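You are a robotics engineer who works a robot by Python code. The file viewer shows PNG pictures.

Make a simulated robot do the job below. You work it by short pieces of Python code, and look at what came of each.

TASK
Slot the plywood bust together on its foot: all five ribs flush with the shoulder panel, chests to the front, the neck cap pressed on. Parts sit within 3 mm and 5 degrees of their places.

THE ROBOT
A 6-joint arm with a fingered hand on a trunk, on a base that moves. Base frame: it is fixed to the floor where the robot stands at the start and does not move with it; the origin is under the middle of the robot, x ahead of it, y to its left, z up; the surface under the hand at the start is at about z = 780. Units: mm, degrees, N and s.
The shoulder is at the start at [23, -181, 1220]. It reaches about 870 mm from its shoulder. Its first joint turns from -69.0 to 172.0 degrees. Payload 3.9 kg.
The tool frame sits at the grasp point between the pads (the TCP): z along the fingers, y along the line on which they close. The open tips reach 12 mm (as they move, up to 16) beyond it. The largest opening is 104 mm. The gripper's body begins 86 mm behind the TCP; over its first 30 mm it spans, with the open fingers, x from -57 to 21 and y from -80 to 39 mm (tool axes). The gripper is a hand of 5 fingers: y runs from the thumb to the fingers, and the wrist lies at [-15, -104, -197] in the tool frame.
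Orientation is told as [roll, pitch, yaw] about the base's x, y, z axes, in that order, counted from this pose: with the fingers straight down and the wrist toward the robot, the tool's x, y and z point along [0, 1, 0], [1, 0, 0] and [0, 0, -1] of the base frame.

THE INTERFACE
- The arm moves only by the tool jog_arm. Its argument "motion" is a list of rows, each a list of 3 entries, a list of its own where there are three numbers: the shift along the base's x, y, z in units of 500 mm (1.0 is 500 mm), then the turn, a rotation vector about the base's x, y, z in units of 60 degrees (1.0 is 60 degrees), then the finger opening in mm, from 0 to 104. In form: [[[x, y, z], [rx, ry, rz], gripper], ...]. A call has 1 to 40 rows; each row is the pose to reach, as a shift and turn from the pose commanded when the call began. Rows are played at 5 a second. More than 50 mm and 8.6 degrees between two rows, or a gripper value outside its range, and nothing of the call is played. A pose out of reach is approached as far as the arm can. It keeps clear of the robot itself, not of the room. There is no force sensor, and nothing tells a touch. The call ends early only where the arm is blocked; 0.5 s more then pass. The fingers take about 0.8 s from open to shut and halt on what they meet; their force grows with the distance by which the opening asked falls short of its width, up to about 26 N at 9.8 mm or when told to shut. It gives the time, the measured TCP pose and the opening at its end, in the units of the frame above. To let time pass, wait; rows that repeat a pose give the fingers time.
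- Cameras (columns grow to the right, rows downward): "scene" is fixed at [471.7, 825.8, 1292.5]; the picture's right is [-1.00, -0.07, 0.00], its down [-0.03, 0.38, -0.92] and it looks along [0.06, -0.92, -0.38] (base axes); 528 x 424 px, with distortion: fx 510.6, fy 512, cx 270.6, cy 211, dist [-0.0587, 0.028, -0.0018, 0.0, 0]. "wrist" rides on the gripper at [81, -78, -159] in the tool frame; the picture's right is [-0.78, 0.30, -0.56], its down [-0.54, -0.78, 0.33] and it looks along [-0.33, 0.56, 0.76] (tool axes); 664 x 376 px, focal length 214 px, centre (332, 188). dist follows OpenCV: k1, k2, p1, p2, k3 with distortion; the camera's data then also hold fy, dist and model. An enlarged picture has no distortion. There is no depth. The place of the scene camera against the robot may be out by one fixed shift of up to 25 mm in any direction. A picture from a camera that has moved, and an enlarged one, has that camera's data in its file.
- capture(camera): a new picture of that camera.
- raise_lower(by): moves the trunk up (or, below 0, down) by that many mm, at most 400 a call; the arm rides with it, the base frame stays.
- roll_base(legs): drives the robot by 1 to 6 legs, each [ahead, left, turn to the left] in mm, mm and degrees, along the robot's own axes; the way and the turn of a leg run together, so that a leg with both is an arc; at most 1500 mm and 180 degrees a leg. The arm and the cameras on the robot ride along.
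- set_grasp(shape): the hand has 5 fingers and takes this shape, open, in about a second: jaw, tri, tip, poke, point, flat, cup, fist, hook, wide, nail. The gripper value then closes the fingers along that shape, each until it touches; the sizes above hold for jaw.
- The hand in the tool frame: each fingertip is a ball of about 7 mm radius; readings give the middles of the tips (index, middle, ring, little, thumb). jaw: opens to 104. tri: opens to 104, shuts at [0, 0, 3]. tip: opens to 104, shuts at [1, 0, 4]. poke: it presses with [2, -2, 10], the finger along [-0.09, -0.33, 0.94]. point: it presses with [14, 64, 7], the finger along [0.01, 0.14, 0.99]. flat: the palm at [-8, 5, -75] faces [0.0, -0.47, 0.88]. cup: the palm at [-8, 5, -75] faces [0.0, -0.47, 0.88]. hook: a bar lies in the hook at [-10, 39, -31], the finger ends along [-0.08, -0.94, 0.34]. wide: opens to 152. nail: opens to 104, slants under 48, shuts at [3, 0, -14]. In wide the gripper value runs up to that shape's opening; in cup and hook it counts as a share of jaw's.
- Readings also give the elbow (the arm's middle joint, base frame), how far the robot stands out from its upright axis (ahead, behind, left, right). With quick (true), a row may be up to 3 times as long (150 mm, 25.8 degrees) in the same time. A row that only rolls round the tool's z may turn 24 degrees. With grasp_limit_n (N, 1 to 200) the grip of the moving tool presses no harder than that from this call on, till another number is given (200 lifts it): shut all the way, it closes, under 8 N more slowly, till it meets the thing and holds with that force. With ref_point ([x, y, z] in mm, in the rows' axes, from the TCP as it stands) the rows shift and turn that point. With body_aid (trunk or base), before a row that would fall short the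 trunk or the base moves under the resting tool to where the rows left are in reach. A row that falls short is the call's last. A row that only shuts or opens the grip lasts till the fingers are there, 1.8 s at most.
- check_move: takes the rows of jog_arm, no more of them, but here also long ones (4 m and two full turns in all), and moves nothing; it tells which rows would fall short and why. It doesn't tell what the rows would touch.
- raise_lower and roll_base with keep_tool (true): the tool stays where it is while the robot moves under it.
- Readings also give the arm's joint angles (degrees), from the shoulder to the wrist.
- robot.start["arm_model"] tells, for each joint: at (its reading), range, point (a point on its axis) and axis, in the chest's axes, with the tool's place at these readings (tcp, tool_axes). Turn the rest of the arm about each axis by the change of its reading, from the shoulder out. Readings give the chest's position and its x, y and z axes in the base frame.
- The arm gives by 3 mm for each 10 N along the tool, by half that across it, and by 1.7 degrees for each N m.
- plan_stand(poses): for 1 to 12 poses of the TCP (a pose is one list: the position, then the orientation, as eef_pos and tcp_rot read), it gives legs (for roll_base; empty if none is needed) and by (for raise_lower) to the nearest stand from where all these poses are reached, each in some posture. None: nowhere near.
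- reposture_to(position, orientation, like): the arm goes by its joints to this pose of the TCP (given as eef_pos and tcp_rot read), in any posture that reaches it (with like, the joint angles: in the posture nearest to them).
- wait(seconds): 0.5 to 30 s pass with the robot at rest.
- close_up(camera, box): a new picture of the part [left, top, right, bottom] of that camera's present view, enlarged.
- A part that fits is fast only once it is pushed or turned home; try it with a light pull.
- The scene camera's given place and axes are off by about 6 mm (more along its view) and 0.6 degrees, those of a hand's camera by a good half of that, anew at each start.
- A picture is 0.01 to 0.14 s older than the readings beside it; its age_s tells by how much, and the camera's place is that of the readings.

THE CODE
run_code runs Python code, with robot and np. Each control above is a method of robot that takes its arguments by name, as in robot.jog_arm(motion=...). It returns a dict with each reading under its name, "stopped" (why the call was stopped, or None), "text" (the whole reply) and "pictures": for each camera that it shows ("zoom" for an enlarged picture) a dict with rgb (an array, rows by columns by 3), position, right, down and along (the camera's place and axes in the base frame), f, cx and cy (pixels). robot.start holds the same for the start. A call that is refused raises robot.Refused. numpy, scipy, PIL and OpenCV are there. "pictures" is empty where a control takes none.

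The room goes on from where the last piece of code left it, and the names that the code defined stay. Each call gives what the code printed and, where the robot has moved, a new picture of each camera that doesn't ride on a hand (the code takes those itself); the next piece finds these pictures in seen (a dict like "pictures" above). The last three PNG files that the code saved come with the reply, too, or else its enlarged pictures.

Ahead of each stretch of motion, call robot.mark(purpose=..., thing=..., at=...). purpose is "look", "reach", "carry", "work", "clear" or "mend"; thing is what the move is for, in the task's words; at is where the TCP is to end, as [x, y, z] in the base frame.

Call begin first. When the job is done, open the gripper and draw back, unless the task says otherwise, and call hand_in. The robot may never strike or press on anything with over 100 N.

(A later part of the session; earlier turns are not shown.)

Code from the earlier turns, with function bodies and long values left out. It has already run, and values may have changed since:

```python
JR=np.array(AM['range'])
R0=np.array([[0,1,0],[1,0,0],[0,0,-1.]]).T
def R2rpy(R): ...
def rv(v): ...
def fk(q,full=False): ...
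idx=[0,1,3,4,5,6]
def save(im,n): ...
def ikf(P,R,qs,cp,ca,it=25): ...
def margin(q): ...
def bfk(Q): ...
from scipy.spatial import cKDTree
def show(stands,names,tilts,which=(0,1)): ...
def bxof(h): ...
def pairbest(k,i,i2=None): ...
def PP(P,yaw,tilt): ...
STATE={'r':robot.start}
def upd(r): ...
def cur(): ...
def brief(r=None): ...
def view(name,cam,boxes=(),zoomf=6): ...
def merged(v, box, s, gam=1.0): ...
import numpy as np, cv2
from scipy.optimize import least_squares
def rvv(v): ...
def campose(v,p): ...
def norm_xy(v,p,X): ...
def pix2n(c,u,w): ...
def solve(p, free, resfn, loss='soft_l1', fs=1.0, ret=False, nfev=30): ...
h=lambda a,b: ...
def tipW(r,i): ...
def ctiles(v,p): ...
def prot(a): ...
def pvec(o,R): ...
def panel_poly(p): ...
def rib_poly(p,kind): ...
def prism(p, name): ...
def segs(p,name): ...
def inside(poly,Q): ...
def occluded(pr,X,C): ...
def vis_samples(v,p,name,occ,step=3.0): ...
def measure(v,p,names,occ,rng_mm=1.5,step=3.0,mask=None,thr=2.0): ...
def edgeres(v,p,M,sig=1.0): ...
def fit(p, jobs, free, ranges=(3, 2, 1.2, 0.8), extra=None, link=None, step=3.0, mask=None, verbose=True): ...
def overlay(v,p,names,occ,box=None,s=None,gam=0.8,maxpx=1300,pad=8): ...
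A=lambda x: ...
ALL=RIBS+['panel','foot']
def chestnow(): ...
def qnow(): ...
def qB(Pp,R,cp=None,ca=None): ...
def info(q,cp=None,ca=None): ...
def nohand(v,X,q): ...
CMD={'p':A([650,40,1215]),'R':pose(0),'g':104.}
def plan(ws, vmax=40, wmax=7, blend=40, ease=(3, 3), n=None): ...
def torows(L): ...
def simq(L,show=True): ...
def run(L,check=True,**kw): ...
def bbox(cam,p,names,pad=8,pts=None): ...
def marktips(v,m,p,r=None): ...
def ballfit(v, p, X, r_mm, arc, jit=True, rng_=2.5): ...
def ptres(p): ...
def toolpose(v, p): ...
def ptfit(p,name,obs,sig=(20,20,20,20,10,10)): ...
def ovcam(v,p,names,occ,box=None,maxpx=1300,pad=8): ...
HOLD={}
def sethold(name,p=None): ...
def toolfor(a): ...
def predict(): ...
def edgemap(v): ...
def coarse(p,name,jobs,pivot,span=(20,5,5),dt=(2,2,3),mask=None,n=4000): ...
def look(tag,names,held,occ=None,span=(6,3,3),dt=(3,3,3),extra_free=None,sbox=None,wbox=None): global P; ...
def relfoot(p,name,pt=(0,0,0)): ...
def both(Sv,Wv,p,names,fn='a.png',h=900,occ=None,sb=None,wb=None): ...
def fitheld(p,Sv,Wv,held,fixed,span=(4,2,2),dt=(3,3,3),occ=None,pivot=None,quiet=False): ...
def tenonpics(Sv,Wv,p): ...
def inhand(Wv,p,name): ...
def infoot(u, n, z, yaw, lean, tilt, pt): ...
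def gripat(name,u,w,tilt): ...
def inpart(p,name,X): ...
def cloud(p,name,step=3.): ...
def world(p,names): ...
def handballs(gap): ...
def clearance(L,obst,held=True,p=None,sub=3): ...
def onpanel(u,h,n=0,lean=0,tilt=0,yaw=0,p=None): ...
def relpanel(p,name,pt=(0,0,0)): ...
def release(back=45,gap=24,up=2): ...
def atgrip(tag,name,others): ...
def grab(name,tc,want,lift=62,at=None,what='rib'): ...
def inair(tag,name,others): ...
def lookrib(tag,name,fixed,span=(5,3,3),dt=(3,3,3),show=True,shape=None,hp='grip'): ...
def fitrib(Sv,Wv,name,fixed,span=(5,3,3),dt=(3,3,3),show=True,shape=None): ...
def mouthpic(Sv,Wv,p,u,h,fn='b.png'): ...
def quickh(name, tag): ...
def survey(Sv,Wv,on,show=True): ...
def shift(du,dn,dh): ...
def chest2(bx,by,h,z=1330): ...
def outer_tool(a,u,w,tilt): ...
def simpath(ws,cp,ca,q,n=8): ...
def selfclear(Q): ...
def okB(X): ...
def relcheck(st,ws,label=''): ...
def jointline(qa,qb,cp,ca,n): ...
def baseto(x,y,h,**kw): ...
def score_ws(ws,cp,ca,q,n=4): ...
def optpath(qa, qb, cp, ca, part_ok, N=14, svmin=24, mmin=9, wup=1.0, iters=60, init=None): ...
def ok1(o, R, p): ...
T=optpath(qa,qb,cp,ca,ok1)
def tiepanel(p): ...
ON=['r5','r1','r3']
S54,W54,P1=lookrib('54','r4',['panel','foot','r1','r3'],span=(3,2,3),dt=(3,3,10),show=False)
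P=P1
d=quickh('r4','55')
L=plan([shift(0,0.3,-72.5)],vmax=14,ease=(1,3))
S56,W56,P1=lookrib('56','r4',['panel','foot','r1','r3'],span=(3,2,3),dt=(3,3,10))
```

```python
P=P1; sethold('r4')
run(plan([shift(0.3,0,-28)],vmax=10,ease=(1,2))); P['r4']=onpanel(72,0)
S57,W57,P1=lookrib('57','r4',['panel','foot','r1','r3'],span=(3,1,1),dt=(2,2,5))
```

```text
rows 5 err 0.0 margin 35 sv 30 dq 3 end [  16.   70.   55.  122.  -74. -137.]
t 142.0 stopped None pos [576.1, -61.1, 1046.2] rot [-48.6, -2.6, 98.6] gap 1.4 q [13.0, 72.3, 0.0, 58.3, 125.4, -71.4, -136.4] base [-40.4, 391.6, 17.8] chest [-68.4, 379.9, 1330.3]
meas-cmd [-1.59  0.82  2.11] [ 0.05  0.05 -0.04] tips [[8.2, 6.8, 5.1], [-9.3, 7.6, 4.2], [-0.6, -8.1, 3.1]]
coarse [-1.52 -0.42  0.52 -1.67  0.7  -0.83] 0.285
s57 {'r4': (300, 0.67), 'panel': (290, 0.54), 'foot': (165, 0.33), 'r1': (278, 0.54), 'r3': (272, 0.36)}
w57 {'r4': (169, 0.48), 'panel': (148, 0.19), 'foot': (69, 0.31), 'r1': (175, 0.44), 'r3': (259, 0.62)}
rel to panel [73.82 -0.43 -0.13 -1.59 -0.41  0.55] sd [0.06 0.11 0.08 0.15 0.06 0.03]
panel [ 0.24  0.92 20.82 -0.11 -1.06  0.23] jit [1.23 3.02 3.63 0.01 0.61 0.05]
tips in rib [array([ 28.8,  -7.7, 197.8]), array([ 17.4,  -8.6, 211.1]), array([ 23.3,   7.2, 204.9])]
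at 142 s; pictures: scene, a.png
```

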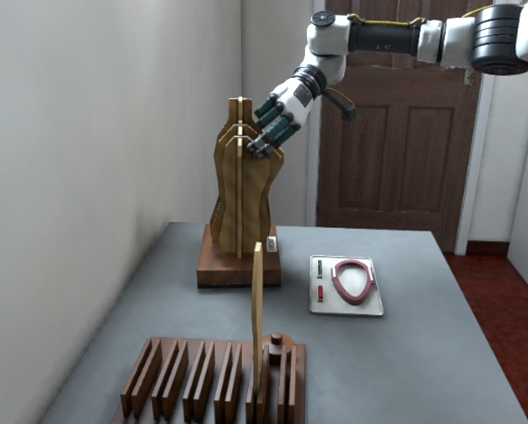

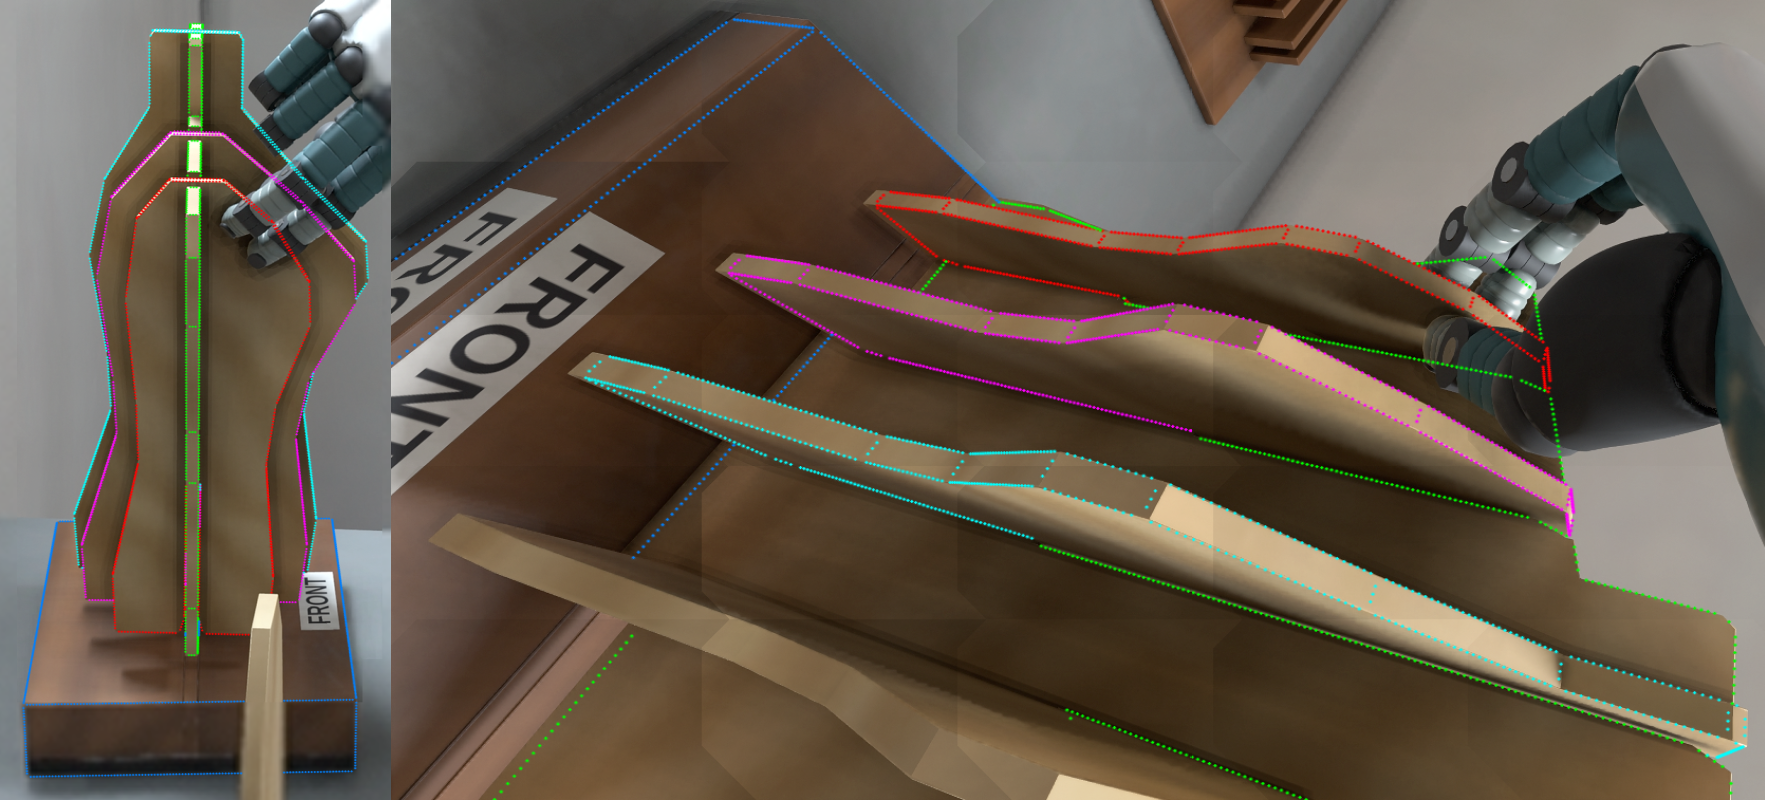

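```python
P1['j_w57']=P['j_w56'].copy()
for n in ('panel','r1','r3'): P1[n]=P[n].copy()
P1['r4']=onpanel(72,0)
P1,sd=fit(P1,[(S57,['r4','r1','r3','panel'],ALL),(W57,['r4','r1','r3','panel','foot'],ALL)],{'j_w57':A([3,3,3,.2,.2,.2]),'r4':[.5,.5,1,2,.4,.5],'r1':[.2,.2,.3,1,.2,.3],'r3':[.2,.2,.3,1,.2,.3],'panel':[.1,.1,.1,.1,.3,.2]},ranges=(4,3,2,1,.7),mask=nohand)
print(P1['j_w57'],relfoot(P1,'panel'),[relpanel(P1,n) for n in ('r4','r1','r3')]); P=P1; ON.append('r4')
p0=CMD['p']+[0,0,2]+CMD['R'][:,1]*0.5;Rg=CMD['R'].copy()
L=[(p0,Rg,9),(p0,Rg,18),(p0,Rg,18)]+[(p0-Rg[:,2]*d,Rg,18) for d in (6,18,36)]
C_=dict(CMD); CMD.update(p=L[-1][0],R=Rg,g=18)
ws=[(p0-Rg[:,2]*70,Rg,20)]+[(a+[0,0,dz],b,24) for (a,b),dz in zip((T[12],T[10],T[8],T[6]),(-110,-85,-60,-30))]
L+=plan(ws,vmax=42,wmax=8,blend=30,ease=(0,3)); CMD.update(C_)
clearance(L[1:],['panel','r1','r3','r4','r2'],held=False); o=simq(L); print(o[:,2].round(0)); print(L[-1][0],R2rpy(L[-1][1]))
stC=(-49,430,29); cpC,caC=chest2(*stC)
g,Rgr=outer_tool(P['r2'],23,204,-45); qg=qB(g,Rgr,cpC,caC); print(info(qg,cpC,caC),selfclear(qg[None]))
```

```text
s57 {'r4': (301, 0.59), 'r1': (289, 0.57), 'r3': (272, 0.37), 'panel': (314, 0.53)}
w57 {'r4': (177, 0.12), 'r1': (188, 0.26), 'r3': (267, 0.45), 'panel': (188, 0.33), 'foot': (131, 0.26)}
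[ 0.76  3.18  0.47  0.16 -0.3   0.02] [ 0.38  0.89 20.82 -0.08 -1.06  0.24] [array([72.45, -0.52, -0.24, -1.24, -0.02,  0.58]), array([36.5 , -0.53, -0.42, -0.02,  0.  ,  0.35]), array([ 0.38, -0.26, -0.22, -2.22, -0.03,  0.02])]
{('hand', 'panel'): (9.3, 0), ('hand', 'r1'): (-4.2, 2), ('hand', 'r3'): (24.5, 1), ('hand', 'r4'): (-4.1, 0)}
rows 17 err 122.4 margin 0 sv 4 dq 28 end [ 39.  25.  90.  11. -72. -46.]
[31. 31. 31. 31. 29. 24.  4.  4. 14. 30. 44. 59. 72. 83. 89. 93. 95.]
[ 693.57  141.74 1158.1 ] [-47.29  -2.13  45.29]
[ 18.   3.  91. -49. -87.   5.] m26 sv106 elb[ 170.  323. 1026.] [-10.61]
at 142 s; pictures: none, as the robot has not moved
```

```python
import inspect
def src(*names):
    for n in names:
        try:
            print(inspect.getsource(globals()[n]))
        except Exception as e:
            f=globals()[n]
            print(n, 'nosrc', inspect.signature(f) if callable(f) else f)
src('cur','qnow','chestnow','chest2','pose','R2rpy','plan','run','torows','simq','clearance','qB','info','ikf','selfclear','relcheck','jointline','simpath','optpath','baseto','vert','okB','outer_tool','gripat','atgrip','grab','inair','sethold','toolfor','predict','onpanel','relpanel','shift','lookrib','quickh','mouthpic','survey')
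print({k:np.round(v,1) for k,v in P.items()})
print(CMD, HOLD, ON, ALL, STATE.keys())
```

```text
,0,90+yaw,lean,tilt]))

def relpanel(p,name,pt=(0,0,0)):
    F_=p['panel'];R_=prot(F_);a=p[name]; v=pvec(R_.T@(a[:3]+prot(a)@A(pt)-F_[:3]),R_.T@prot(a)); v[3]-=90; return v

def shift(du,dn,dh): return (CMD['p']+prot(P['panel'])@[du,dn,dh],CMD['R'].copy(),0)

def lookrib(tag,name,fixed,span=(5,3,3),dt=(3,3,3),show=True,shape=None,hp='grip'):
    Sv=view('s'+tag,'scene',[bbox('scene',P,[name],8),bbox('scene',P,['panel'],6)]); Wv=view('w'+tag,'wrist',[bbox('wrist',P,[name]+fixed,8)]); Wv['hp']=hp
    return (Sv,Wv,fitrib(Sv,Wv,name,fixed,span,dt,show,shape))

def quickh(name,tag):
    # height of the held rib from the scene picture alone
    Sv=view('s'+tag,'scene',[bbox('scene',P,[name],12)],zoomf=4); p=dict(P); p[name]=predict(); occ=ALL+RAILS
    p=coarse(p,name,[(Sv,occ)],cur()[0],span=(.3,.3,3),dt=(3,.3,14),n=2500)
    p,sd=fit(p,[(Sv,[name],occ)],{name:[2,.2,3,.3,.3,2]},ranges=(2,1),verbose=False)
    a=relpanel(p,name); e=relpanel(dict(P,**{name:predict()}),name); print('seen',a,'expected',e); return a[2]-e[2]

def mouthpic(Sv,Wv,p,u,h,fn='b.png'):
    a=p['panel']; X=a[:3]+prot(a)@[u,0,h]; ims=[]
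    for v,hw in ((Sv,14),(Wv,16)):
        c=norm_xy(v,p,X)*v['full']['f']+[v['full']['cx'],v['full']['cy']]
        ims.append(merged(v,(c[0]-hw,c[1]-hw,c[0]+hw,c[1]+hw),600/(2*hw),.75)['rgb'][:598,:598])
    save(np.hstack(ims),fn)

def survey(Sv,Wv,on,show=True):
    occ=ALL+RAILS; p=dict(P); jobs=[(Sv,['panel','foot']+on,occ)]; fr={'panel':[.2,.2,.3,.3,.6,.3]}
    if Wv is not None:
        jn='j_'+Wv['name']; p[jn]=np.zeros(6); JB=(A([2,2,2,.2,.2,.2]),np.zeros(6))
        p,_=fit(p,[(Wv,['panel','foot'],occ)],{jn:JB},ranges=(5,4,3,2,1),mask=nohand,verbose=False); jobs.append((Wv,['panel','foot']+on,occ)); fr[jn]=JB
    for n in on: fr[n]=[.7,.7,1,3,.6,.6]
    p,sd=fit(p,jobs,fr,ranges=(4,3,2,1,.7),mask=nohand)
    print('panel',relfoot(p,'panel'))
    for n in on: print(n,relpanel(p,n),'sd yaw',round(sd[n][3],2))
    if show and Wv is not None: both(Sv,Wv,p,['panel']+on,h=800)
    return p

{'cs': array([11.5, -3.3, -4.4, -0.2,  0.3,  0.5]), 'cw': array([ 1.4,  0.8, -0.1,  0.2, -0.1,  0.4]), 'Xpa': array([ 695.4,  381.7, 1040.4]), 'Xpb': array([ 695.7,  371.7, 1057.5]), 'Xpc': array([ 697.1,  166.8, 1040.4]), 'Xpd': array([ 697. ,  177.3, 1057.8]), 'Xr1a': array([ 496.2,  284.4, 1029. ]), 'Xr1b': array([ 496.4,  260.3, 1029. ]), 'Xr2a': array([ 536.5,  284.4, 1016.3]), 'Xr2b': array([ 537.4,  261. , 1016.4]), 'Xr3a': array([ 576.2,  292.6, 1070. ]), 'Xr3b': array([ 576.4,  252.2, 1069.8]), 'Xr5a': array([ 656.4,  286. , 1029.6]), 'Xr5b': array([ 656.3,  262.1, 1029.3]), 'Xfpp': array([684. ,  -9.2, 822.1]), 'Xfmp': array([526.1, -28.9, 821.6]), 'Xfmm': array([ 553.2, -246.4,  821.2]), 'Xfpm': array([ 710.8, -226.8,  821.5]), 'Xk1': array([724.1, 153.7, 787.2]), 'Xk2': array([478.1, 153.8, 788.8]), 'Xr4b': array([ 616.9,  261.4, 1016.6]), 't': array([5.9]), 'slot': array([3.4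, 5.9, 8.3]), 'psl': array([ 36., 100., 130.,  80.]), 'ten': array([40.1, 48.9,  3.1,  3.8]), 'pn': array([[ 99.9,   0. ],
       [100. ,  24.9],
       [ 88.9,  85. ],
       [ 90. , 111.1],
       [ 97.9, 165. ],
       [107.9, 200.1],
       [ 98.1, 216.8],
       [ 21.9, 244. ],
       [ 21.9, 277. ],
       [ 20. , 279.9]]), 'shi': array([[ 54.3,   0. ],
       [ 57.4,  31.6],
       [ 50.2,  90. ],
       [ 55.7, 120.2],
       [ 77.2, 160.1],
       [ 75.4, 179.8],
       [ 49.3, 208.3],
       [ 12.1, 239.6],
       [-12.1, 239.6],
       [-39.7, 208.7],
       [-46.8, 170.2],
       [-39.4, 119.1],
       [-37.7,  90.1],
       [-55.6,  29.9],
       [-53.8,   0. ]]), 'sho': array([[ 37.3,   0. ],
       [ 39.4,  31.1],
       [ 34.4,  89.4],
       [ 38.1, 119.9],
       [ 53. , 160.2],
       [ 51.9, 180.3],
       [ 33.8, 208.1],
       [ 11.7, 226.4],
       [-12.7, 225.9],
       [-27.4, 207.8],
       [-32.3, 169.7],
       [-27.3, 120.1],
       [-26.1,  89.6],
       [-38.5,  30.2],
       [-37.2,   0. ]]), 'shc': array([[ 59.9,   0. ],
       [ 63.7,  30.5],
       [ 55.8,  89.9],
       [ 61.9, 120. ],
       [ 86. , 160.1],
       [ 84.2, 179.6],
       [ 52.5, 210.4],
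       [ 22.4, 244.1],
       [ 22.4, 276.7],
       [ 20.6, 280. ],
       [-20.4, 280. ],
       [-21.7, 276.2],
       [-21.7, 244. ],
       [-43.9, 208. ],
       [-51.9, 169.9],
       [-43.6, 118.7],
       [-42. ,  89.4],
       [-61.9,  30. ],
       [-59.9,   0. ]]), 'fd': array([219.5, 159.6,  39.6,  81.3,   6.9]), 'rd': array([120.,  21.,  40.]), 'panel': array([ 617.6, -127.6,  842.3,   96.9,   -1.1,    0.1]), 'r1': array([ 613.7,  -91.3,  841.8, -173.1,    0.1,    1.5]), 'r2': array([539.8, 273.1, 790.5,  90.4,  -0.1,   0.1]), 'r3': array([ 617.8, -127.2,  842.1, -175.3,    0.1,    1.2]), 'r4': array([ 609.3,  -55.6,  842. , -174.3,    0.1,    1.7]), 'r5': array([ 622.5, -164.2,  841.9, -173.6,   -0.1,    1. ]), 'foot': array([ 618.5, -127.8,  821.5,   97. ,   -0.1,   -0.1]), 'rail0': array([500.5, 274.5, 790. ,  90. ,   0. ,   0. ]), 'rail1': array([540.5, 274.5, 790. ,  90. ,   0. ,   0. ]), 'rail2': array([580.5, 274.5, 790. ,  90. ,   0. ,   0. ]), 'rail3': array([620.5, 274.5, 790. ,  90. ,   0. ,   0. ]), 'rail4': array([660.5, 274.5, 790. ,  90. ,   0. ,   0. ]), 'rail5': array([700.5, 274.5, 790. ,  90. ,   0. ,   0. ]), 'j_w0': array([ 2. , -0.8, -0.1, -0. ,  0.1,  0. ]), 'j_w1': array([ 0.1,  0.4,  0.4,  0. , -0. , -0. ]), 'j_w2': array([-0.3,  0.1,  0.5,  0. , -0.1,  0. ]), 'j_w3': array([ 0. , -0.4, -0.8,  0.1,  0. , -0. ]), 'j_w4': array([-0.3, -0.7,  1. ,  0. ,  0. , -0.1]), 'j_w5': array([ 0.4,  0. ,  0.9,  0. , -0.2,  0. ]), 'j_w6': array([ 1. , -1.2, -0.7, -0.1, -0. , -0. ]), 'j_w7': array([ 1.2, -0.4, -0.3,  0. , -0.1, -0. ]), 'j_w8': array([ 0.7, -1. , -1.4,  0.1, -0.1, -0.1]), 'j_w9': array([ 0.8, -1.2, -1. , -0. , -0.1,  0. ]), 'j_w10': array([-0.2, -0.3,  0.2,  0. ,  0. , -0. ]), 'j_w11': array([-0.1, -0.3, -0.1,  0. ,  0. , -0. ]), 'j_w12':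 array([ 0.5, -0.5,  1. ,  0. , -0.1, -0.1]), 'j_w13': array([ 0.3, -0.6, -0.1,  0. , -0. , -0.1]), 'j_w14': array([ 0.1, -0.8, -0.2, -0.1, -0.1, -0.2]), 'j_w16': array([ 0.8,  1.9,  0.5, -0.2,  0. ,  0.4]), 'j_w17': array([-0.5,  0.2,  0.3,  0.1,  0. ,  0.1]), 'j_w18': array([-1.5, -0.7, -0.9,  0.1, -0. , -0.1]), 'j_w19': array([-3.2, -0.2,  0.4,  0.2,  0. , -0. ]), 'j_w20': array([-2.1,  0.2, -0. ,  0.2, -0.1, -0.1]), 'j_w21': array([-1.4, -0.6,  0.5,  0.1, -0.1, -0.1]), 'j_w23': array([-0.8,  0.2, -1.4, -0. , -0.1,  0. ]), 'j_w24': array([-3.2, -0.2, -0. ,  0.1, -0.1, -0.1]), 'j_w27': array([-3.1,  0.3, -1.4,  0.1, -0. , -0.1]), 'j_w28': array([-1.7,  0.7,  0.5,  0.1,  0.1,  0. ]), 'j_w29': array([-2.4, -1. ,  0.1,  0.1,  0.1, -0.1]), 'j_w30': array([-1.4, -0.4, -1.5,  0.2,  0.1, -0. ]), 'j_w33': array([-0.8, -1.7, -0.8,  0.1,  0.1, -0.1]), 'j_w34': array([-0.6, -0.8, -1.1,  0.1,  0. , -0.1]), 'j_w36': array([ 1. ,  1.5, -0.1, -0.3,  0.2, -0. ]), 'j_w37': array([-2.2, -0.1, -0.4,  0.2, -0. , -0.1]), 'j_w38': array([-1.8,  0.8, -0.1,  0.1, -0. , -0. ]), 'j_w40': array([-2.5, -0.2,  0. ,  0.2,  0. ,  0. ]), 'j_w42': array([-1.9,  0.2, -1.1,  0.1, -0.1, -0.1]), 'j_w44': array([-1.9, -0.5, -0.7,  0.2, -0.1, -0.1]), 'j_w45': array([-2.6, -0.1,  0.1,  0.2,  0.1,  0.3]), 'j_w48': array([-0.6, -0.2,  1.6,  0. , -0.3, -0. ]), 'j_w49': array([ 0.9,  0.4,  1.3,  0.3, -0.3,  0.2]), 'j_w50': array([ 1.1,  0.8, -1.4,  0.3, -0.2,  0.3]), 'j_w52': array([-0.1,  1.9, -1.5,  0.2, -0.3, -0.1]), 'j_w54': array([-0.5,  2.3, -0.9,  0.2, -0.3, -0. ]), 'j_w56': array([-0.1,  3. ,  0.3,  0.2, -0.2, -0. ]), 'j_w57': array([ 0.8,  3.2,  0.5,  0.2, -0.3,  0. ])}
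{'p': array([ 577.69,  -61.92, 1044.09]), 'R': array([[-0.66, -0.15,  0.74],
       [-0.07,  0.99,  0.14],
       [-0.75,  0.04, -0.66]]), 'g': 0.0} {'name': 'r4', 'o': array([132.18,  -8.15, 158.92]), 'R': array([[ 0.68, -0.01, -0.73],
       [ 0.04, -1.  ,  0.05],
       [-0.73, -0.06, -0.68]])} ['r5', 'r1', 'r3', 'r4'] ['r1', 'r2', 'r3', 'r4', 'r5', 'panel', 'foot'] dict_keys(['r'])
at 142 s; pictures: none, as the robot has not moved
```

```python
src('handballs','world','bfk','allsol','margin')
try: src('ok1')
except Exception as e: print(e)
for i,(a,b) in enumerate(T): print(i,a.round(0),R2rpy(b).round(0))
print(STATE['r']['text'])
c=robot.capture(camera='scene')['pictures']['scene']['rgb']
save(cv2.resize(c,None,fx=2,fy=2,interpolation=cv2.INTER_CUBIC),'a.png')
c=robot.capture(camera='wrist')['pictures']['wrist']['rgb']
save(cv2.resize(c,None,fx=2,fy=2,interpolation=cv2.INTER_CUBIC),'b.png')
```

```text
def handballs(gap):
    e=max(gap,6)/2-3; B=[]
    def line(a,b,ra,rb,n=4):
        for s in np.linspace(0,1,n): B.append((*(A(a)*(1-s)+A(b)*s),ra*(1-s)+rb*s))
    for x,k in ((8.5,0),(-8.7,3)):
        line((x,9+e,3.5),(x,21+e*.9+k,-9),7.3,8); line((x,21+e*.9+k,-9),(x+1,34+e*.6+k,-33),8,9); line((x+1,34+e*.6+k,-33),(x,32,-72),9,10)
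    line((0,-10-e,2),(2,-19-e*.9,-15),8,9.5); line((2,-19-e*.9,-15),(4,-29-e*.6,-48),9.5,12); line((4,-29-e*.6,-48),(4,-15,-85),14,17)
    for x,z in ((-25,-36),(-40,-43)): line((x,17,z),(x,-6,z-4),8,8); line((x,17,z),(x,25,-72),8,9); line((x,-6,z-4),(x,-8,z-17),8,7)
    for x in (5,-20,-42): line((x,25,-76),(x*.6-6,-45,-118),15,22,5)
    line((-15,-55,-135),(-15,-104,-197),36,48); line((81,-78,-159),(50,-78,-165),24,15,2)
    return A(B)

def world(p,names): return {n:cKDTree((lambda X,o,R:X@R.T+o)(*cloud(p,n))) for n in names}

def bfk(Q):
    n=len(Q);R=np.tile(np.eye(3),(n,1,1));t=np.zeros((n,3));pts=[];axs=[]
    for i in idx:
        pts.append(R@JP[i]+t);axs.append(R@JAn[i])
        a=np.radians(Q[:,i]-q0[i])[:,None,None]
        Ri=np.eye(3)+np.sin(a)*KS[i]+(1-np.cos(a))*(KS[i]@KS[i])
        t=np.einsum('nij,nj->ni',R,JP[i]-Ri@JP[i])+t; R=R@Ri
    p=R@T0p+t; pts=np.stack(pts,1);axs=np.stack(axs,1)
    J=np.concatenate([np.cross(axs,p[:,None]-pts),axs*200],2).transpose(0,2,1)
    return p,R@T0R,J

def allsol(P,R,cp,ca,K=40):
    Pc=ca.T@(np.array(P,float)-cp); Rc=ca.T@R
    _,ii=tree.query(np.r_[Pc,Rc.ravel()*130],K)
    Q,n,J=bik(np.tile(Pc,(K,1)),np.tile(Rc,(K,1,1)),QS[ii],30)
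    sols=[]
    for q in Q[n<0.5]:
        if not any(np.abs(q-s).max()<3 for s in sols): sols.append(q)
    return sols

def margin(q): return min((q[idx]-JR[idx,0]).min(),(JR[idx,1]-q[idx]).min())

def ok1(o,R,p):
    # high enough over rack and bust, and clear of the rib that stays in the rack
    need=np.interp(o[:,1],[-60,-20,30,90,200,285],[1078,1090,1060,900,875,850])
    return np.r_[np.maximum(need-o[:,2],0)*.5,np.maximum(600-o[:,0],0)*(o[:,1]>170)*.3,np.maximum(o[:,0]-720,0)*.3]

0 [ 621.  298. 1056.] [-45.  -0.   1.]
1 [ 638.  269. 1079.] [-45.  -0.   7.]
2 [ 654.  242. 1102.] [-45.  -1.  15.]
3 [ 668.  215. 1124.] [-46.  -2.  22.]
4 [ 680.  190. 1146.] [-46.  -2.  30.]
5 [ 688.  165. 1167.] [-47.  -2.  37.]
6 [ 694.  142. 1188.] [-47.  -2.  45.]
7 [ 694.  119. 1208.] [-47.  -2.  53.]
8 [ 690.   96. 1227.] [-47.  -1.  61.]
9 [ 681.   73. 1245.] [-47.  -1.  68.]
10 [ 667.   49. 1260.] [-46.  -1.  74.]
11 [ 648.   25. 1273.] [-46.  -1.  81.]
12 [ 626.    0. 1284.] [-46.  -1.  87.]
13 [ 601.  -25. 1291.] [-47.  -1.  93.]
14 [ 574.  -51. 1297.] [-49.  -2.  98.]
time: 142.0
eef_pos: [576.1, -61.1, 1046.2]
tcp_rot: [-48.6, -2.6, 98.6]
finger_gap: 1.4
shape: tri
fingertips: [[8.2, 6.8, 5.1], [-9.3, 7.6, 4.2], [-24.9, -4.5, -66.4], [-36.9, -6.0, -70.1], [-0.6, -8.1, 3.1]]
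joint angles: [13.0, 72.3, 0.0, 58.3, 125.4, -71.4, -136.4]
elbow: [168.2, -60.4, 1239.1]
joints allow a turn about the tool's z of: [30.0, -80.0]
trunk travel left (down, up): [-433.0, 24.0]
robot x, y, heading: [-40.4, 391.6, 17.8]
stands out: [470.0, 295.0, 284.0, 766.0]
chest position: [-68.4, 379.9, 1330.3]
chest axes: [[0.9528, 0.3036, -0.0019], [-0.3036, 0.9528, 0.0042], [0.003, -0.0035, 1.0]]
at 142 s; pictures: a.png, b.png
```

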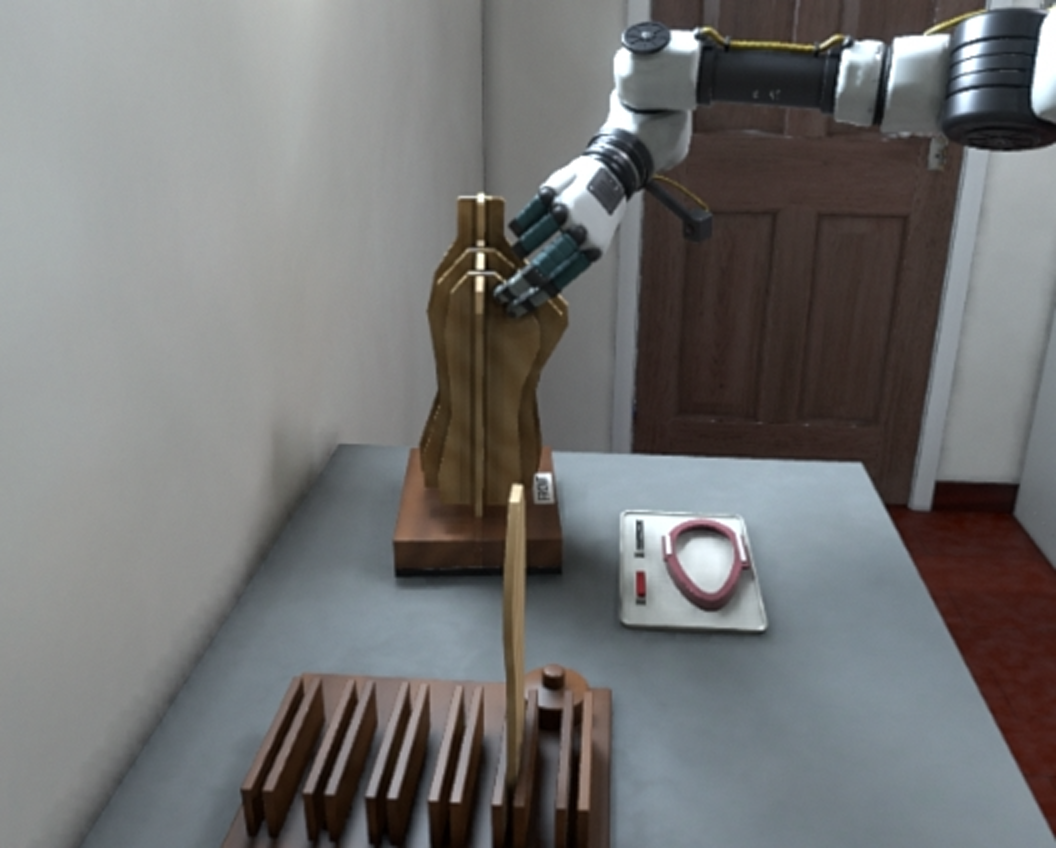

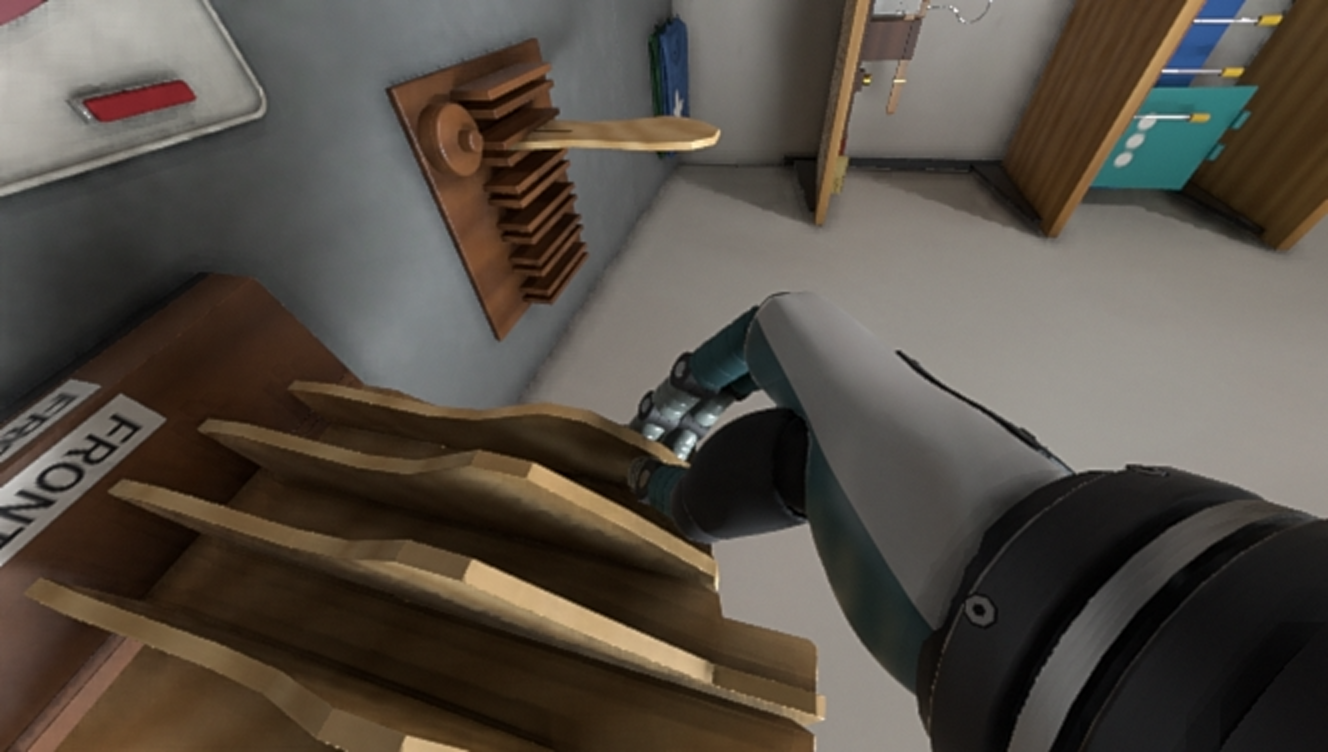

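```python
cp,ca=chestnow(); q=qnow()
p0,Rg=CMD['p'].copy(),CMD['R'].copy()
for d in (0,20,40,60,80):
    qn,e=ikf(p0+[0,0,2]-Rg[:,2]*d,Rg,q,cp,ca); print(d,round(e,1),info(qn))
stC=(-49,430,28); cpC,caC=chest2(*stC)
pg,Rr=outer_tool(P['r2'],23,205,-45); print(pg,R2rpy(Rr))
for d in (0,30,60):
    qq=qB(pg-Rr[:,2]*d,Rr,cpC,caC); print(d,info(qq,cpC,caC),selfclear(qq[None]))
qq=qB(pg+[0,0,62],Rr,cpC,caC); print(info(qq,cpC,caC),selfclear(qq[None]))
qa,_=ikf(p0+[0,0,2]-Rg[:,2]*40,Rg,q,cp,ca); qb=qB(pg-Rr[:,2]*50,Rr,cpC,caC)
for s in np.linspace(0,1,9):
    qm=qa*(1-s)+qb*s; a,b=fk(qm); print(info(qm),(ca@a+cp).round(0),R2rpy(ca@b).round(0),(caC@a+cpC).round(0),np.sign(np.linalg.det(bfk(qm[None])[2][0])))
```

```text
0 0.0 [  18.   69.   54.  120.  -75. -137.] m35 sv31 elb[ 178.  -52. 1230.]
20 0.0 [   9.   76.   59.  131.  -71. -138.] m33 sv29 elb[ 160.  -70. 1255.]
40 0.0 [  -3.   84.   61.  146.  -66. -143.] m18 sv22 elb[ 149.  -82. 1294.]
60 32.8 [ -28.   99.   58.  164.  -65. -158.] m0 sv0 elb[ 170.  -73. 1362.]
80 44.4 [ -19.   97.   64.  164.  -61. -150.] m0 sv4 elb[ 162.  -78. 1358.]
[539.16 296.42 995.43] [-45.09  -0.13   0.43]
0 [ 19.   2.  91. -50. -86.   4.] m25 sv106 elb[ 168.  328. 1028.] [-16.75]
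30 [ 22.  -1.  90. -53. -88.   2.] m22 sv108 elb[ 174.  351. 1035.] [-26.64]
60 [ 25.  -4.  90. -56. -89.   0.] m19 sv110 elb[ 179.  373. 1045.] [-29.79]
[ 24.   2.  96. -49. -93.  -4.] m22 sv110 elb[ 191.  339. 1041.] [-5.74]
[  -3.   84.   61.  146.  -66. -143.] m18 sv22 elb[ 149.  -82. 1294.] [ 548.  -68. 1072.] [-49.  -3.  99.] [ 615.   81. 1076.] -1.0
[   0.   73.   65.  121.  -69. -125.] m43 sv33 elb[ 147.  -69. 1234.] [510. -60. 969.] [-31.  -0.  96.] [577.  82. 972.] -1.0
[   4.   62.   69.   96.  -72. -107.] m43 sv44 elb[ 149.  -44. 1178.] [487. -46. 893.] [-18.   7.  91.] [551.  91. 896.] -1.0
[  7.  51.  72.  71. -75. -89.] m40 sv56 elb[ 153.   -6. 1129.] [480. -25. 847.] [-10.  16.  85.] [542. 111. 850.] -1.0
[ 10.  40.  76.  46. -77. -71.] m38 sv72 elb[ 158.   42. 1088.] [490.   6. 831.] [-10.  27.  73.] [545. 142. 834.] -1.0
[ 14.  29.  79.  21. -80. -53.] m35 sv87 elb[ 164.   98. 1058.] [507.  46. 845.] [-19.  33.  55.] [555. 185. 848.] -1.0
[ 17.  18.  83.  -5. -83. -35.] m32 sv97 elb[ 168.  160. 1039.] [523.  94. 886.] [-33.  31.  31.] [563. 235. 888.] -1.0
[ 20.   7.  86. -30. -86. -17.] m29 sv103 elb[ 170.  225. 1034.] [529. 144. 949.] [-43.  19.   9.] [559. 286. 951.] -1.0
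[ 24.  -3.  90. -55. -89.   1.] m20 sv109 elb[ 169.  291. 1041.] [ 518.  193. 1029.] [-45.   0. -10.] [ 539.  332. 1031.] -1.0
at 142 s; pictures: none, as the robot has not moved
```

```python
def wsfor(st):
    cpC,caC=chest2(*st); c0,a0=chest2(*STATE['r']['robot x, y, heading']); M=caC@a0.T
    # path of T in the new stand's frame, to stay in the branch
    pre=[(cpC+M@(a-c0),M@b) for a,b in (T[13],T[10],T[7],T[4])]
    return pre+[(pg-Rr[:,2]*50,Rr),(pg,Rr),(pg+[0,0,62],Rr)]
for st in [(-49,430,28),(-49,430,24),(-49,430,21),(-45,460,22),(-42,480,18),(-120,392,18),(-80,420,20)]:
    cpC,caC=chest2(*st)
    qs=[qB(a,b,cpC,caC) for a,b in wsfor(st)[-3:]]
    print([ (round(margin(x)),round(selfclear(x[None])[0])) for x in qs], info(qs[0],cpC,caC))
    relcheck(st,wsfor(st))
```

```text
[(20, -30), (25, -17), (22, -6)] [ 24.  -3.  90. -55. -89.   1.] m20 sv109 elb[ 178.  366. 1041.]
 (-49, 430, 28) every row is in reach | 
[(15, -39), (20, -37), (19, -23)] [ 26.  -8.  87. -58. -85.   0.] m15 sv106 elb[ 169.  379. 1049.]
 (-49, 430, 24) every row is in reach | 
[(11, -39), (16, -47), (16, -29)] [ 27. -12.  84. -60. -83.  -0.] m11 sv104 elb[ 164.  387. 1056.]
 (-49, 430, 21) would fall short: row 5 (row 5: the arm would meet the robot's body; short by 5.0 mm and 1.0 degrees; another posture of the arm reaches the last pose; with body_aid the robot looks for a place from which the rows are in reach) | 
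[(16, -41), (21, -33), (21, -20)] [ 24.  -7.  89. -56. -84.  -2.] m16 sv106 elb[ 168.  392. 1044.]
 (-45, 460, 22) every row is in reach | 
[(14, -46), (19, -42), (19, -27)] [ 25.  -9.  88. -56. -82.  -4.] m14 sv103 elb[ 162.  410. 1047.]
 (-42, 480, 18) every row is in reach | 
[(10, 27), (14, 15), (13, 26)] [ 42. -13.  56. -61. -77.  11.] m10 sv80 elb[ 151.  365. 1113.]
 (-120, 392, 18) every row is in reach | 
[(12, -12), (16, -23), (16, -6)] [ 33. -11.  74. -59. -81.   3.] m12 sv97 elb[ 158.  380. 1074.]
 (-80, 420, 20) every row is in reach |
at 142 s; pictures: scene
```

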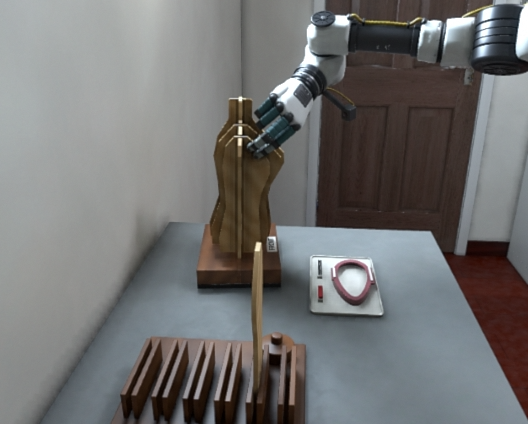

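```python
def Ryt(yaw,t=-45): return rv([0,0,yaw])@rv([t,0,0])@R0
print(R2rpy(Ryt(60)))
up=prot(P['panel'])[:,2]; uu=prot(P['panel'])[:,0]
p1=p0+up*2+uu*2.5
La=[(p0+up*1.5+uu*1,Rg,9),(p1,Rg,18)]
sv_=dict(CMD); CMD.update(p=p1,g=18)
Lb=plan([(p1-Rg[:,2]*36,Rg,20),(A([556,-25,1085.]),Ryt(90,-46),24),(A([590,75,1090.]),Ryt(58),26)],vmax=34,wmax=7,blend=16,ease=(3,2))
CMD.update(sv_)
L=La+Lb
o=simq(L); print(o.round(0).T)
clearance(L,['r4','r1','r3','panel','r2'],held=False)
for l in L: print(l[0].round(0),R2rpy(l[1]).round(0),round(l[2]))
print(robot.check_move(motion=torows(L))['text'][:200])
```

```text
[-45.  -0.  60.]
rows 12 err 322.3 margin 0 sv 2 dq 31 end [ -36.  130.   86.  164.   -4. -172.]
[[  0.   0.   0.   0.   0.  79.  35.  33.  24. 244. 299. 322.]
 [ 35.  35.  35.  30.   7.  24.   0.  25.   0.   0.   0.   0.]
 [ 31.  31.  31.  28.  13.  16.   2.   4.   2.   5.   3.   2.]
 [  5.   1.   4.   9.  23.  18.  24.  26.  31.   9.  27.   4.]]
{('hand', 'r4'): (-4.0, 0), ('hand', 'r1'): (-2.3, 2), ('hand', 'r3'): (26.1, 1), ('hand', 'panel'): (9.3, 0)}
[ 578.  -61. 1046.] [-49.  -3.  99.] 9
[ 577.  -59. 1046.] [-49.  -3.  99.] 18
[ 572.  -61. 1051.] [-49.  -3.  99.] 18
[ 560.  -63. 1061.] [-49.  -3.  99.] 19
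[ 552.  -52. 1075.] [-48.  -2.  96.] 21
[ 556.  -26. 1084.] [-46.  -0.  90.] 24
[ 563.   -5. 1086.] [-46.  -0.  84.] 24
[ 570.   15. 1087.] [-46.  -0.  77.] 25
[ 576.   35. 1088.] [-45.  -0.  71.] 25
[ 583.   55. 1089.] [-45.  -0.  64.] 26
[ 588.   68. 1090.] [-45.  -0.  60.] 26
[ 590.   75. 1090.] [-45.   0.  58.] 26
would fall short: row 6, 7, 8, 9, 10, 11, 12 (row 6: joint 4 at its end (1 is at the shoulder); short by 30.0 mm and 7.0 degrees; another posture of the arm reaches the last pose; with body_aid the ro
at 142 s; pictures: scene
```

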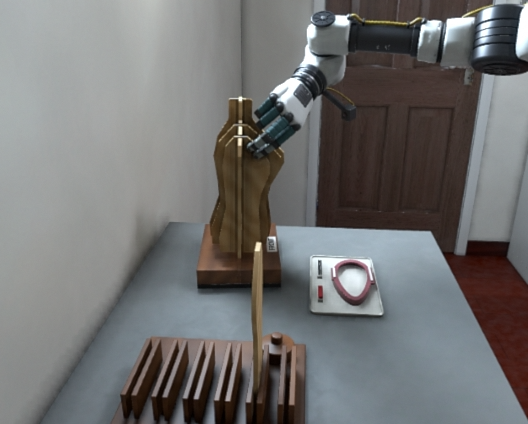

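```python
def optfree(qa,qb,stands,obst,gap=22,N=12,svmin=22,mmin=10,cl=None,iters=60,init=None,zmin=930,verbose=True,extra=None):
    # stands: list of (cp,ca) per knot (N+1)
    X=np.concatenate([(lambda X,o,R:X@R.T+o)(*cloud(P,n,5.)) for n in obst]); Tt=cKDTree(X); B=handballs(gap)[::2]
    CP=A([s[0] for s in stands]); CA=A([s[1] for s in stands])
    Q0=np.linspace(qa,qb,N+1)[1:-1][:,idx] if init is None else init
    cl=np.full(N+1,35.) if cl is None else A(cl)
    def unpack(x):
        Q=np.zeros((N+1,7)); Q[0]=qa;Q[-1]=qb; Q[1:-1][:,idx]=x.reshape(-1,6); return Q
    def geo(Q):
        pc,rc,J=bfk(Q); p=np.einsum('nij,nj->ni',CA,pc)+CP; r=CA@rc
        Bw=np.einsum('nij,kj->nki',r,B[:,:3])+p[:,None]; d=(Tt.query(Bw.reshape(-1,3))[0].reshape(N+1,-1)-B[:,3]).min(1)
        sv=np.linalg.svd(J,compute_uv=False)[:,-1]*-np.sign(np.linalg.det(J)); return pc,rc,p,r,d,sv
    def res(x):
        Q=unpack(x); pc,rc,p,r,d,sv=geo(Q); mg=np.minimum(Q[:,idx]-JR[idx,0],JR[idx,1]-Q[:,idx])
        return np.concatenate([(np.diff(Q[:,idx],2,axis=0)*0.5).ravel(),(np.diff(pc,2,axis=0)*0.25).ravel(),(np.diff(pc,axis=0)*0.15).ravel(),(np.diff(Q[:,idx],axis=0)*0.08).ravel(),(np.diff(rc,axis=0)*25).ravel(),
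            np.maximum(svmin-sv,0)*1.5,(np.maximum(mmin-mg,0)*2).ravel(),np.maximum(cl-d,0)*1.,np.maximum(zmin-p[:,2],0)*.5]+([extra(p,r)] if extra else []))
    s=least_squares(res,Q0.ravel(),max_nfev=iters); Q=unpack(s.x); pc,rc,p,r,d,sv=geo(Q)
    if verbose:
        for q_,a,b,v,dd in zip(Q,p,r,sv,d): print(q_[idx].round(0),a.round(0),R2rpy(b).round(0),'sv',round(v),'cl',round(dd))
    return Q,list(zip(p,r))
cp,ca=chestnow(); cpC,caC=chest2(*stC)
qa,_=ikf(p1-Rg[:,2]*34,Rg,qnow(),cp,ca); qb=qB(pg-Rr[:,2]*45,Rr,cpC,caC)
N=14;k=6
Q,TT=optfree(qa,qb,[(cp,ca)]*(k+1)+[(cpC,caC)]*(N-k),['r4','r1','r3','panel','r2'],N=N,cl=[0,12,22,30]+[40]*9+[30,0],zmin=1030)
```

```text
[  -0.   82.   62.  142.  -67. -141.] [ 552.  -64. 1069.] [-49.  -3.  99.] sv 24 cl 11
[   3.   81.   71.  129.  -62. -122.] [ 567.  -38. 1078.] [-42.  -2.  94.] sv 25 cl 12
[   6.   79.   79.  116.  -59. -104.] [ 579.  -13. 1085.] [-37.   0.  89.] sv 27 cl 22
[  9.  76.  87. 101. -57. -87.] [ 589.    9. 1089.] [-35.   2.  82.] sv 31 cl 30
[ 11.  71.  93.  86. -58. -71.] [ 596.   29. 1089.] [-34.   3.  76.] sv 36 cl 44
[ 12.  65.  98.  70. -61. -56.] [ 600.   47. 1087.] [-34.   5.  68.] sv 42 cl 59
[ 14.  58. 102.  54. -65. -45.] [ 600.   64. 1085.] [-35.   5.  60.] sv 50 cl 73
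[ 15.  50. 105.  39. -71. -36.] [ 638.  236. 1084.] [-37.   5.  62.] sv 57 cl 108
[ 17.  41. 107.  24. -77. -30.] [ 631.  250. 1080.] [-38.   4.  53.] sv 65 cl 94
[ 19.  31. 107.   9. -81. -27.] [ 621.  264. 1077.] [-39.   3.  44.] sv 74 cl 80
[ 21.  22. 106.  -5. -84. -23.] [ 609.  278. 1072.] [-40.   2.  35.] sv 83 cl 68
[ 23.  14. 103. -19. -86. -20.] [ 596.  292. 1067.] [-40.   2.  27.] sv 92 cl 54
[ 24.   7. 100. -31. -87. -14.] [ 580.  305. 1058.] [-41.   1.  18.] sv 100 cl 39
[ 24.   2.  95. -43. -88.  -7.] [ 560.  317. 1044.] [-43.   1.   9.] sv 105 cl 30
[ 23.  -3.  90. -54. -88.   1.] [ 539.  328. 1027.] [-45.  -0.   0.] sv 109 cl 27
at 142 s; pictures: none, as the robot has not moved
```

```python
Q,TT=optfree(qa,qb,[(cp,ca)]*(k+1)+[(cpC,caC)]*(N-k),['r4','r1','r3','panel','r2'],N=N,cl=[0,24,32,40]+[45]*9+[35,0],zmin=1030,init=Q[1:-1][:,idx])
sv_=dict(CMD); CMD.update(p=p1,g=18)
Lb=plan([(a,b,g) for (a,b),g in zip(TT[:k+1],np.linspace(19,26,k+1))],vmax=32,wmax=7,blend=12,ease=(3,2))
CMD.update(sv_)
L=La+Lb
o=simq(L); print(o.round(0).T)
Wd=world(P,['r4','r1','panel'])
for l in L:
    B=handballs(l[2]); Bw=B[:,:3]@l[1].T+l[0]
    print(l[0].round(0),R2rpy(l[1]).round(0),round(l[2]),{n:round(float((t.query(Bw)[0]-B[:,3]).min()),1) for n,t in Wd.items()})
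print(robot.check_move(motion=torows(L))['text'][:200])
```

```text
[  -0.   82.   62.  142.  -67. -141.] [ 552.  -64. 1069.] [-49.  -3.  99.] sv 24 cl 11
[   3.   83.   70.  130.  -64. -122.] [ 562.  -42. 1088.] [-41.  -1.  95.] sv 23 cl 23
[   7.   82.   79.  118.  -61. -104.] [ 572.  -20. 1101.] [-36.   1.  89.] sv 23 cl 31
[ 10.  78.  86. 104. -60. -86.] [ 581.    0. 1106.] [-33.   3.  83.] sv 26 cl 43
[ 12.  74.  92.  89. -61. -70.] [ 588.   20. 1106.] [-32.   4.  76.] sv 31 cl 51
[ 14.  68.  98.  73. -64. -56.] [ 593.   39. 1104.] [-32.   6.  68.] sv 37 cl 62
[ 16.  60. 102.  57. -69. -44.] [ 594.   57. 1100.] [-33.   7.  60.] sv 45 cl 76
[ 17.  52. 106.  42. -75. -36.] [ 633.  230. 1099.] [-35.   7.  62.] sv 53 cl 112
[ 19.  42. 108.  26. -81. -30.] [ 626.  246. 1094.] [-37.   6.  53.] sv 61 cl 103
[ 21.  32. 108.  11. -85. -27.] [ 616.  262. 1089.] [-38.   5.  44.] sv 70 cl 88
[ 23.  23. 107.  -4. -88. -24.] [ 604.  277. 1083.] [-39.   4.  35.] sv 80 cl 74
[ 24.  14. 104. -18. -89. -20.] [ 591.  292. 1076.] [-40.   3.  26.] sv 91 cl 59
[ 25.   7. 100. -31. -89. -15.] [ 576.  306. 1065.] [-41.   2.  17.] sv 100 cl 45
[ 24.   1.  96. -43. -89.  -8.] [ 558.  318. 1049.] [-42.   1.   9.] sv 106 cl 34
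[ 23.  -3.  90. -54. -88.   1.] [ 539.  328. 1027.] [-45.  -0.   0.] sv 109 cl 27
rows 13 err 0.0 margin 24 sv 22 dq 15 end [ 16.  60. 102.  57. -69. -44.]
[[ 0.  0.  0.  0.  0.  0.  0.  0.  0.  0.  0.  0.  0.]
 [35. 35. 35. 31. 24. 34. 44. 55. 54. 49. 45. 43. 42.]
 [31. 31. 31. 29. 23. 22. 23. 24. 28. 33. 38. 42. 45.]
 [ 5.  1.  4.  8.  7. 14. 15. 15. 14. 13. 13.  8.  4.]]
[ 578.  -61. 1046.] [-49.  -3.  99.] 9 {'r4': -1.8, 'r1': -1.0, 'panel': 9.3}
[ 577.  -59. 1046.] [-49.  -3.  99.] 18 {'r4': 4.0, 'r1': -2.1, 'panel': 9.4}
[ 572.  -60. 1051.] [-49.  -3.  99.] 18 {'r4': 3.8, 'r1': -1.6, 'panel': 14.8}
[ 561.  -63. 1060.] [-49.  -3.  99.] 19 {'r4': 8.6, 'r1': 5.7, 'panel': 25.5}
[ 555.  -57. 1074.] [-46.  -2.  97.] 19 {'r4': 19.6, 'r1': 18.2, 'panel': 34.0}
[ 562.  -41. 1088.] [-41.  -1.  95.] 20 {'r4': 23.0, 'r1': 33.4, 'panel': 32.7}
[ 571.  -23. 1099.] [-36.   0.  90.] 21 {'r4': 29.5, 'r1': 49.1, 'panel': 35.7}
[ 579.   -5. 1104.] [-34.   2.  85.] 22 {'r4': 40.4, 'r1': 64.1, 'panel': 40.9}
[ 585.   12. 1106.] [-32.   4.  79.] 23 {'r4': 52.8, 'r1': 79.4, 'panel': 46.5}
[ 590.   28. 1105.] [-32.   5.  73.] 24 {'r4': 65.6, 'r1': 94.4, 'panel': 54.3}
[ 593.   43. 1103.] [-32.   6.  67.] 25 {'r4': 78.3, 'r1': 108.8, 'panel': 63.9}
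[ 594.   52. 1101.] [-33.   7.  62.] 26 {'r4': 86.7, 'r1': 118.1, 'panel': 70.8}
[ 594.   57. 1100.] [-33.   7.  60.] 26 {'r4': 91.1, 'r1': 122.9, 'panel': 74.5}
every row is in reach
fingertips at the last pose, as now bent (base frame): [[593.0, 65.0, 1091.0], [606.0, 60.0, 1101.0], [583.0, 69.0, 1170.0], [590.0, 65.0, 1180.0], [591.0, 50.0, 1099.0]]
at 142 s; pictures: scene
```

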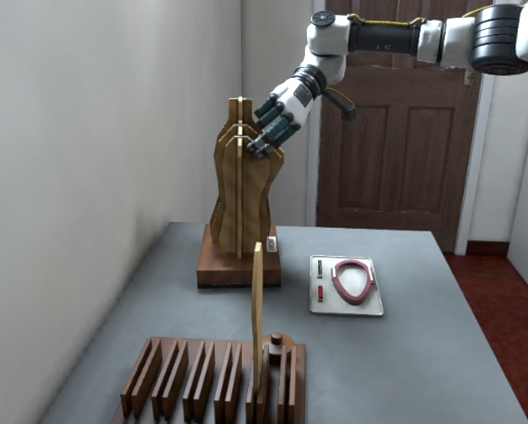

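```python
L=[(p0,Rg,12),(p1-Rg[:,2]*2,Rg,17)]+Lb
robot.mark(purpose='clear',thing='outer rib',at=[float(x) for x in L[-1][0]])
run(L,check=False)
HOLD['name']=None
Wv=view('w58','wrist',[bbox('wrist',P,['panel','r4','r1','foot'],8)]); Wv['hp']='grip'
Sv=view('s58','scene',[bbox('scene',P,['panel','r3'],8)])
save(cv2.resize(Wv['full']['rgb'],None,fx=2,fy=2,interpolation=cv2.INTER_CUBIC),'b.png')
p=survey(Sv,None,ON)
```

```text
t 146.4 stopped None pos [594.9, 58.5, 1101.0] rot [-32.7, 6.8, 60.2] gap 25.4 q [15.0, 61.2, 0.0, 103.7, 57.7, -69.2, -42.8] base [-40.4, 391.6, 17.8] chest [-65.9, 379.4, 1330.0]
meas-cmd [0.64 1.46 0.68] [ 0.31  0.16 -0.11] tips [[8.1, 20.1, 4.6], [-7.6, 20.2, 4.5], [-0.2, -20.9, 3.1]]
s58 {'panel': (195, 0.67), 'foot': (165, 0.26), 'r5': (12, 0.15), 'r1': (276, 0.3), 'r3': (228, 0.27), 'r4': (299, 0.45)}
panel [ 0.39  0.92 20.87 -0.06 -1.05  0.16]
r5 [-36.96  -0.4   -0.42  -0.58  -0.12  -0.01] sd yaw 2.78
r1 [36.84 -0.68  0.42  1.32  1.05  0.46] sd yaw 0.37
r3 [ 0.39 -0.4  -0.58 -1.94 -0.28  0.12] sd yaw 0.49
r4 [73.79 -0.43  0.72 -1.92  0.4   0.6 ] sd yaw 0.56
at 146 s; pictures: scene, b.png
```

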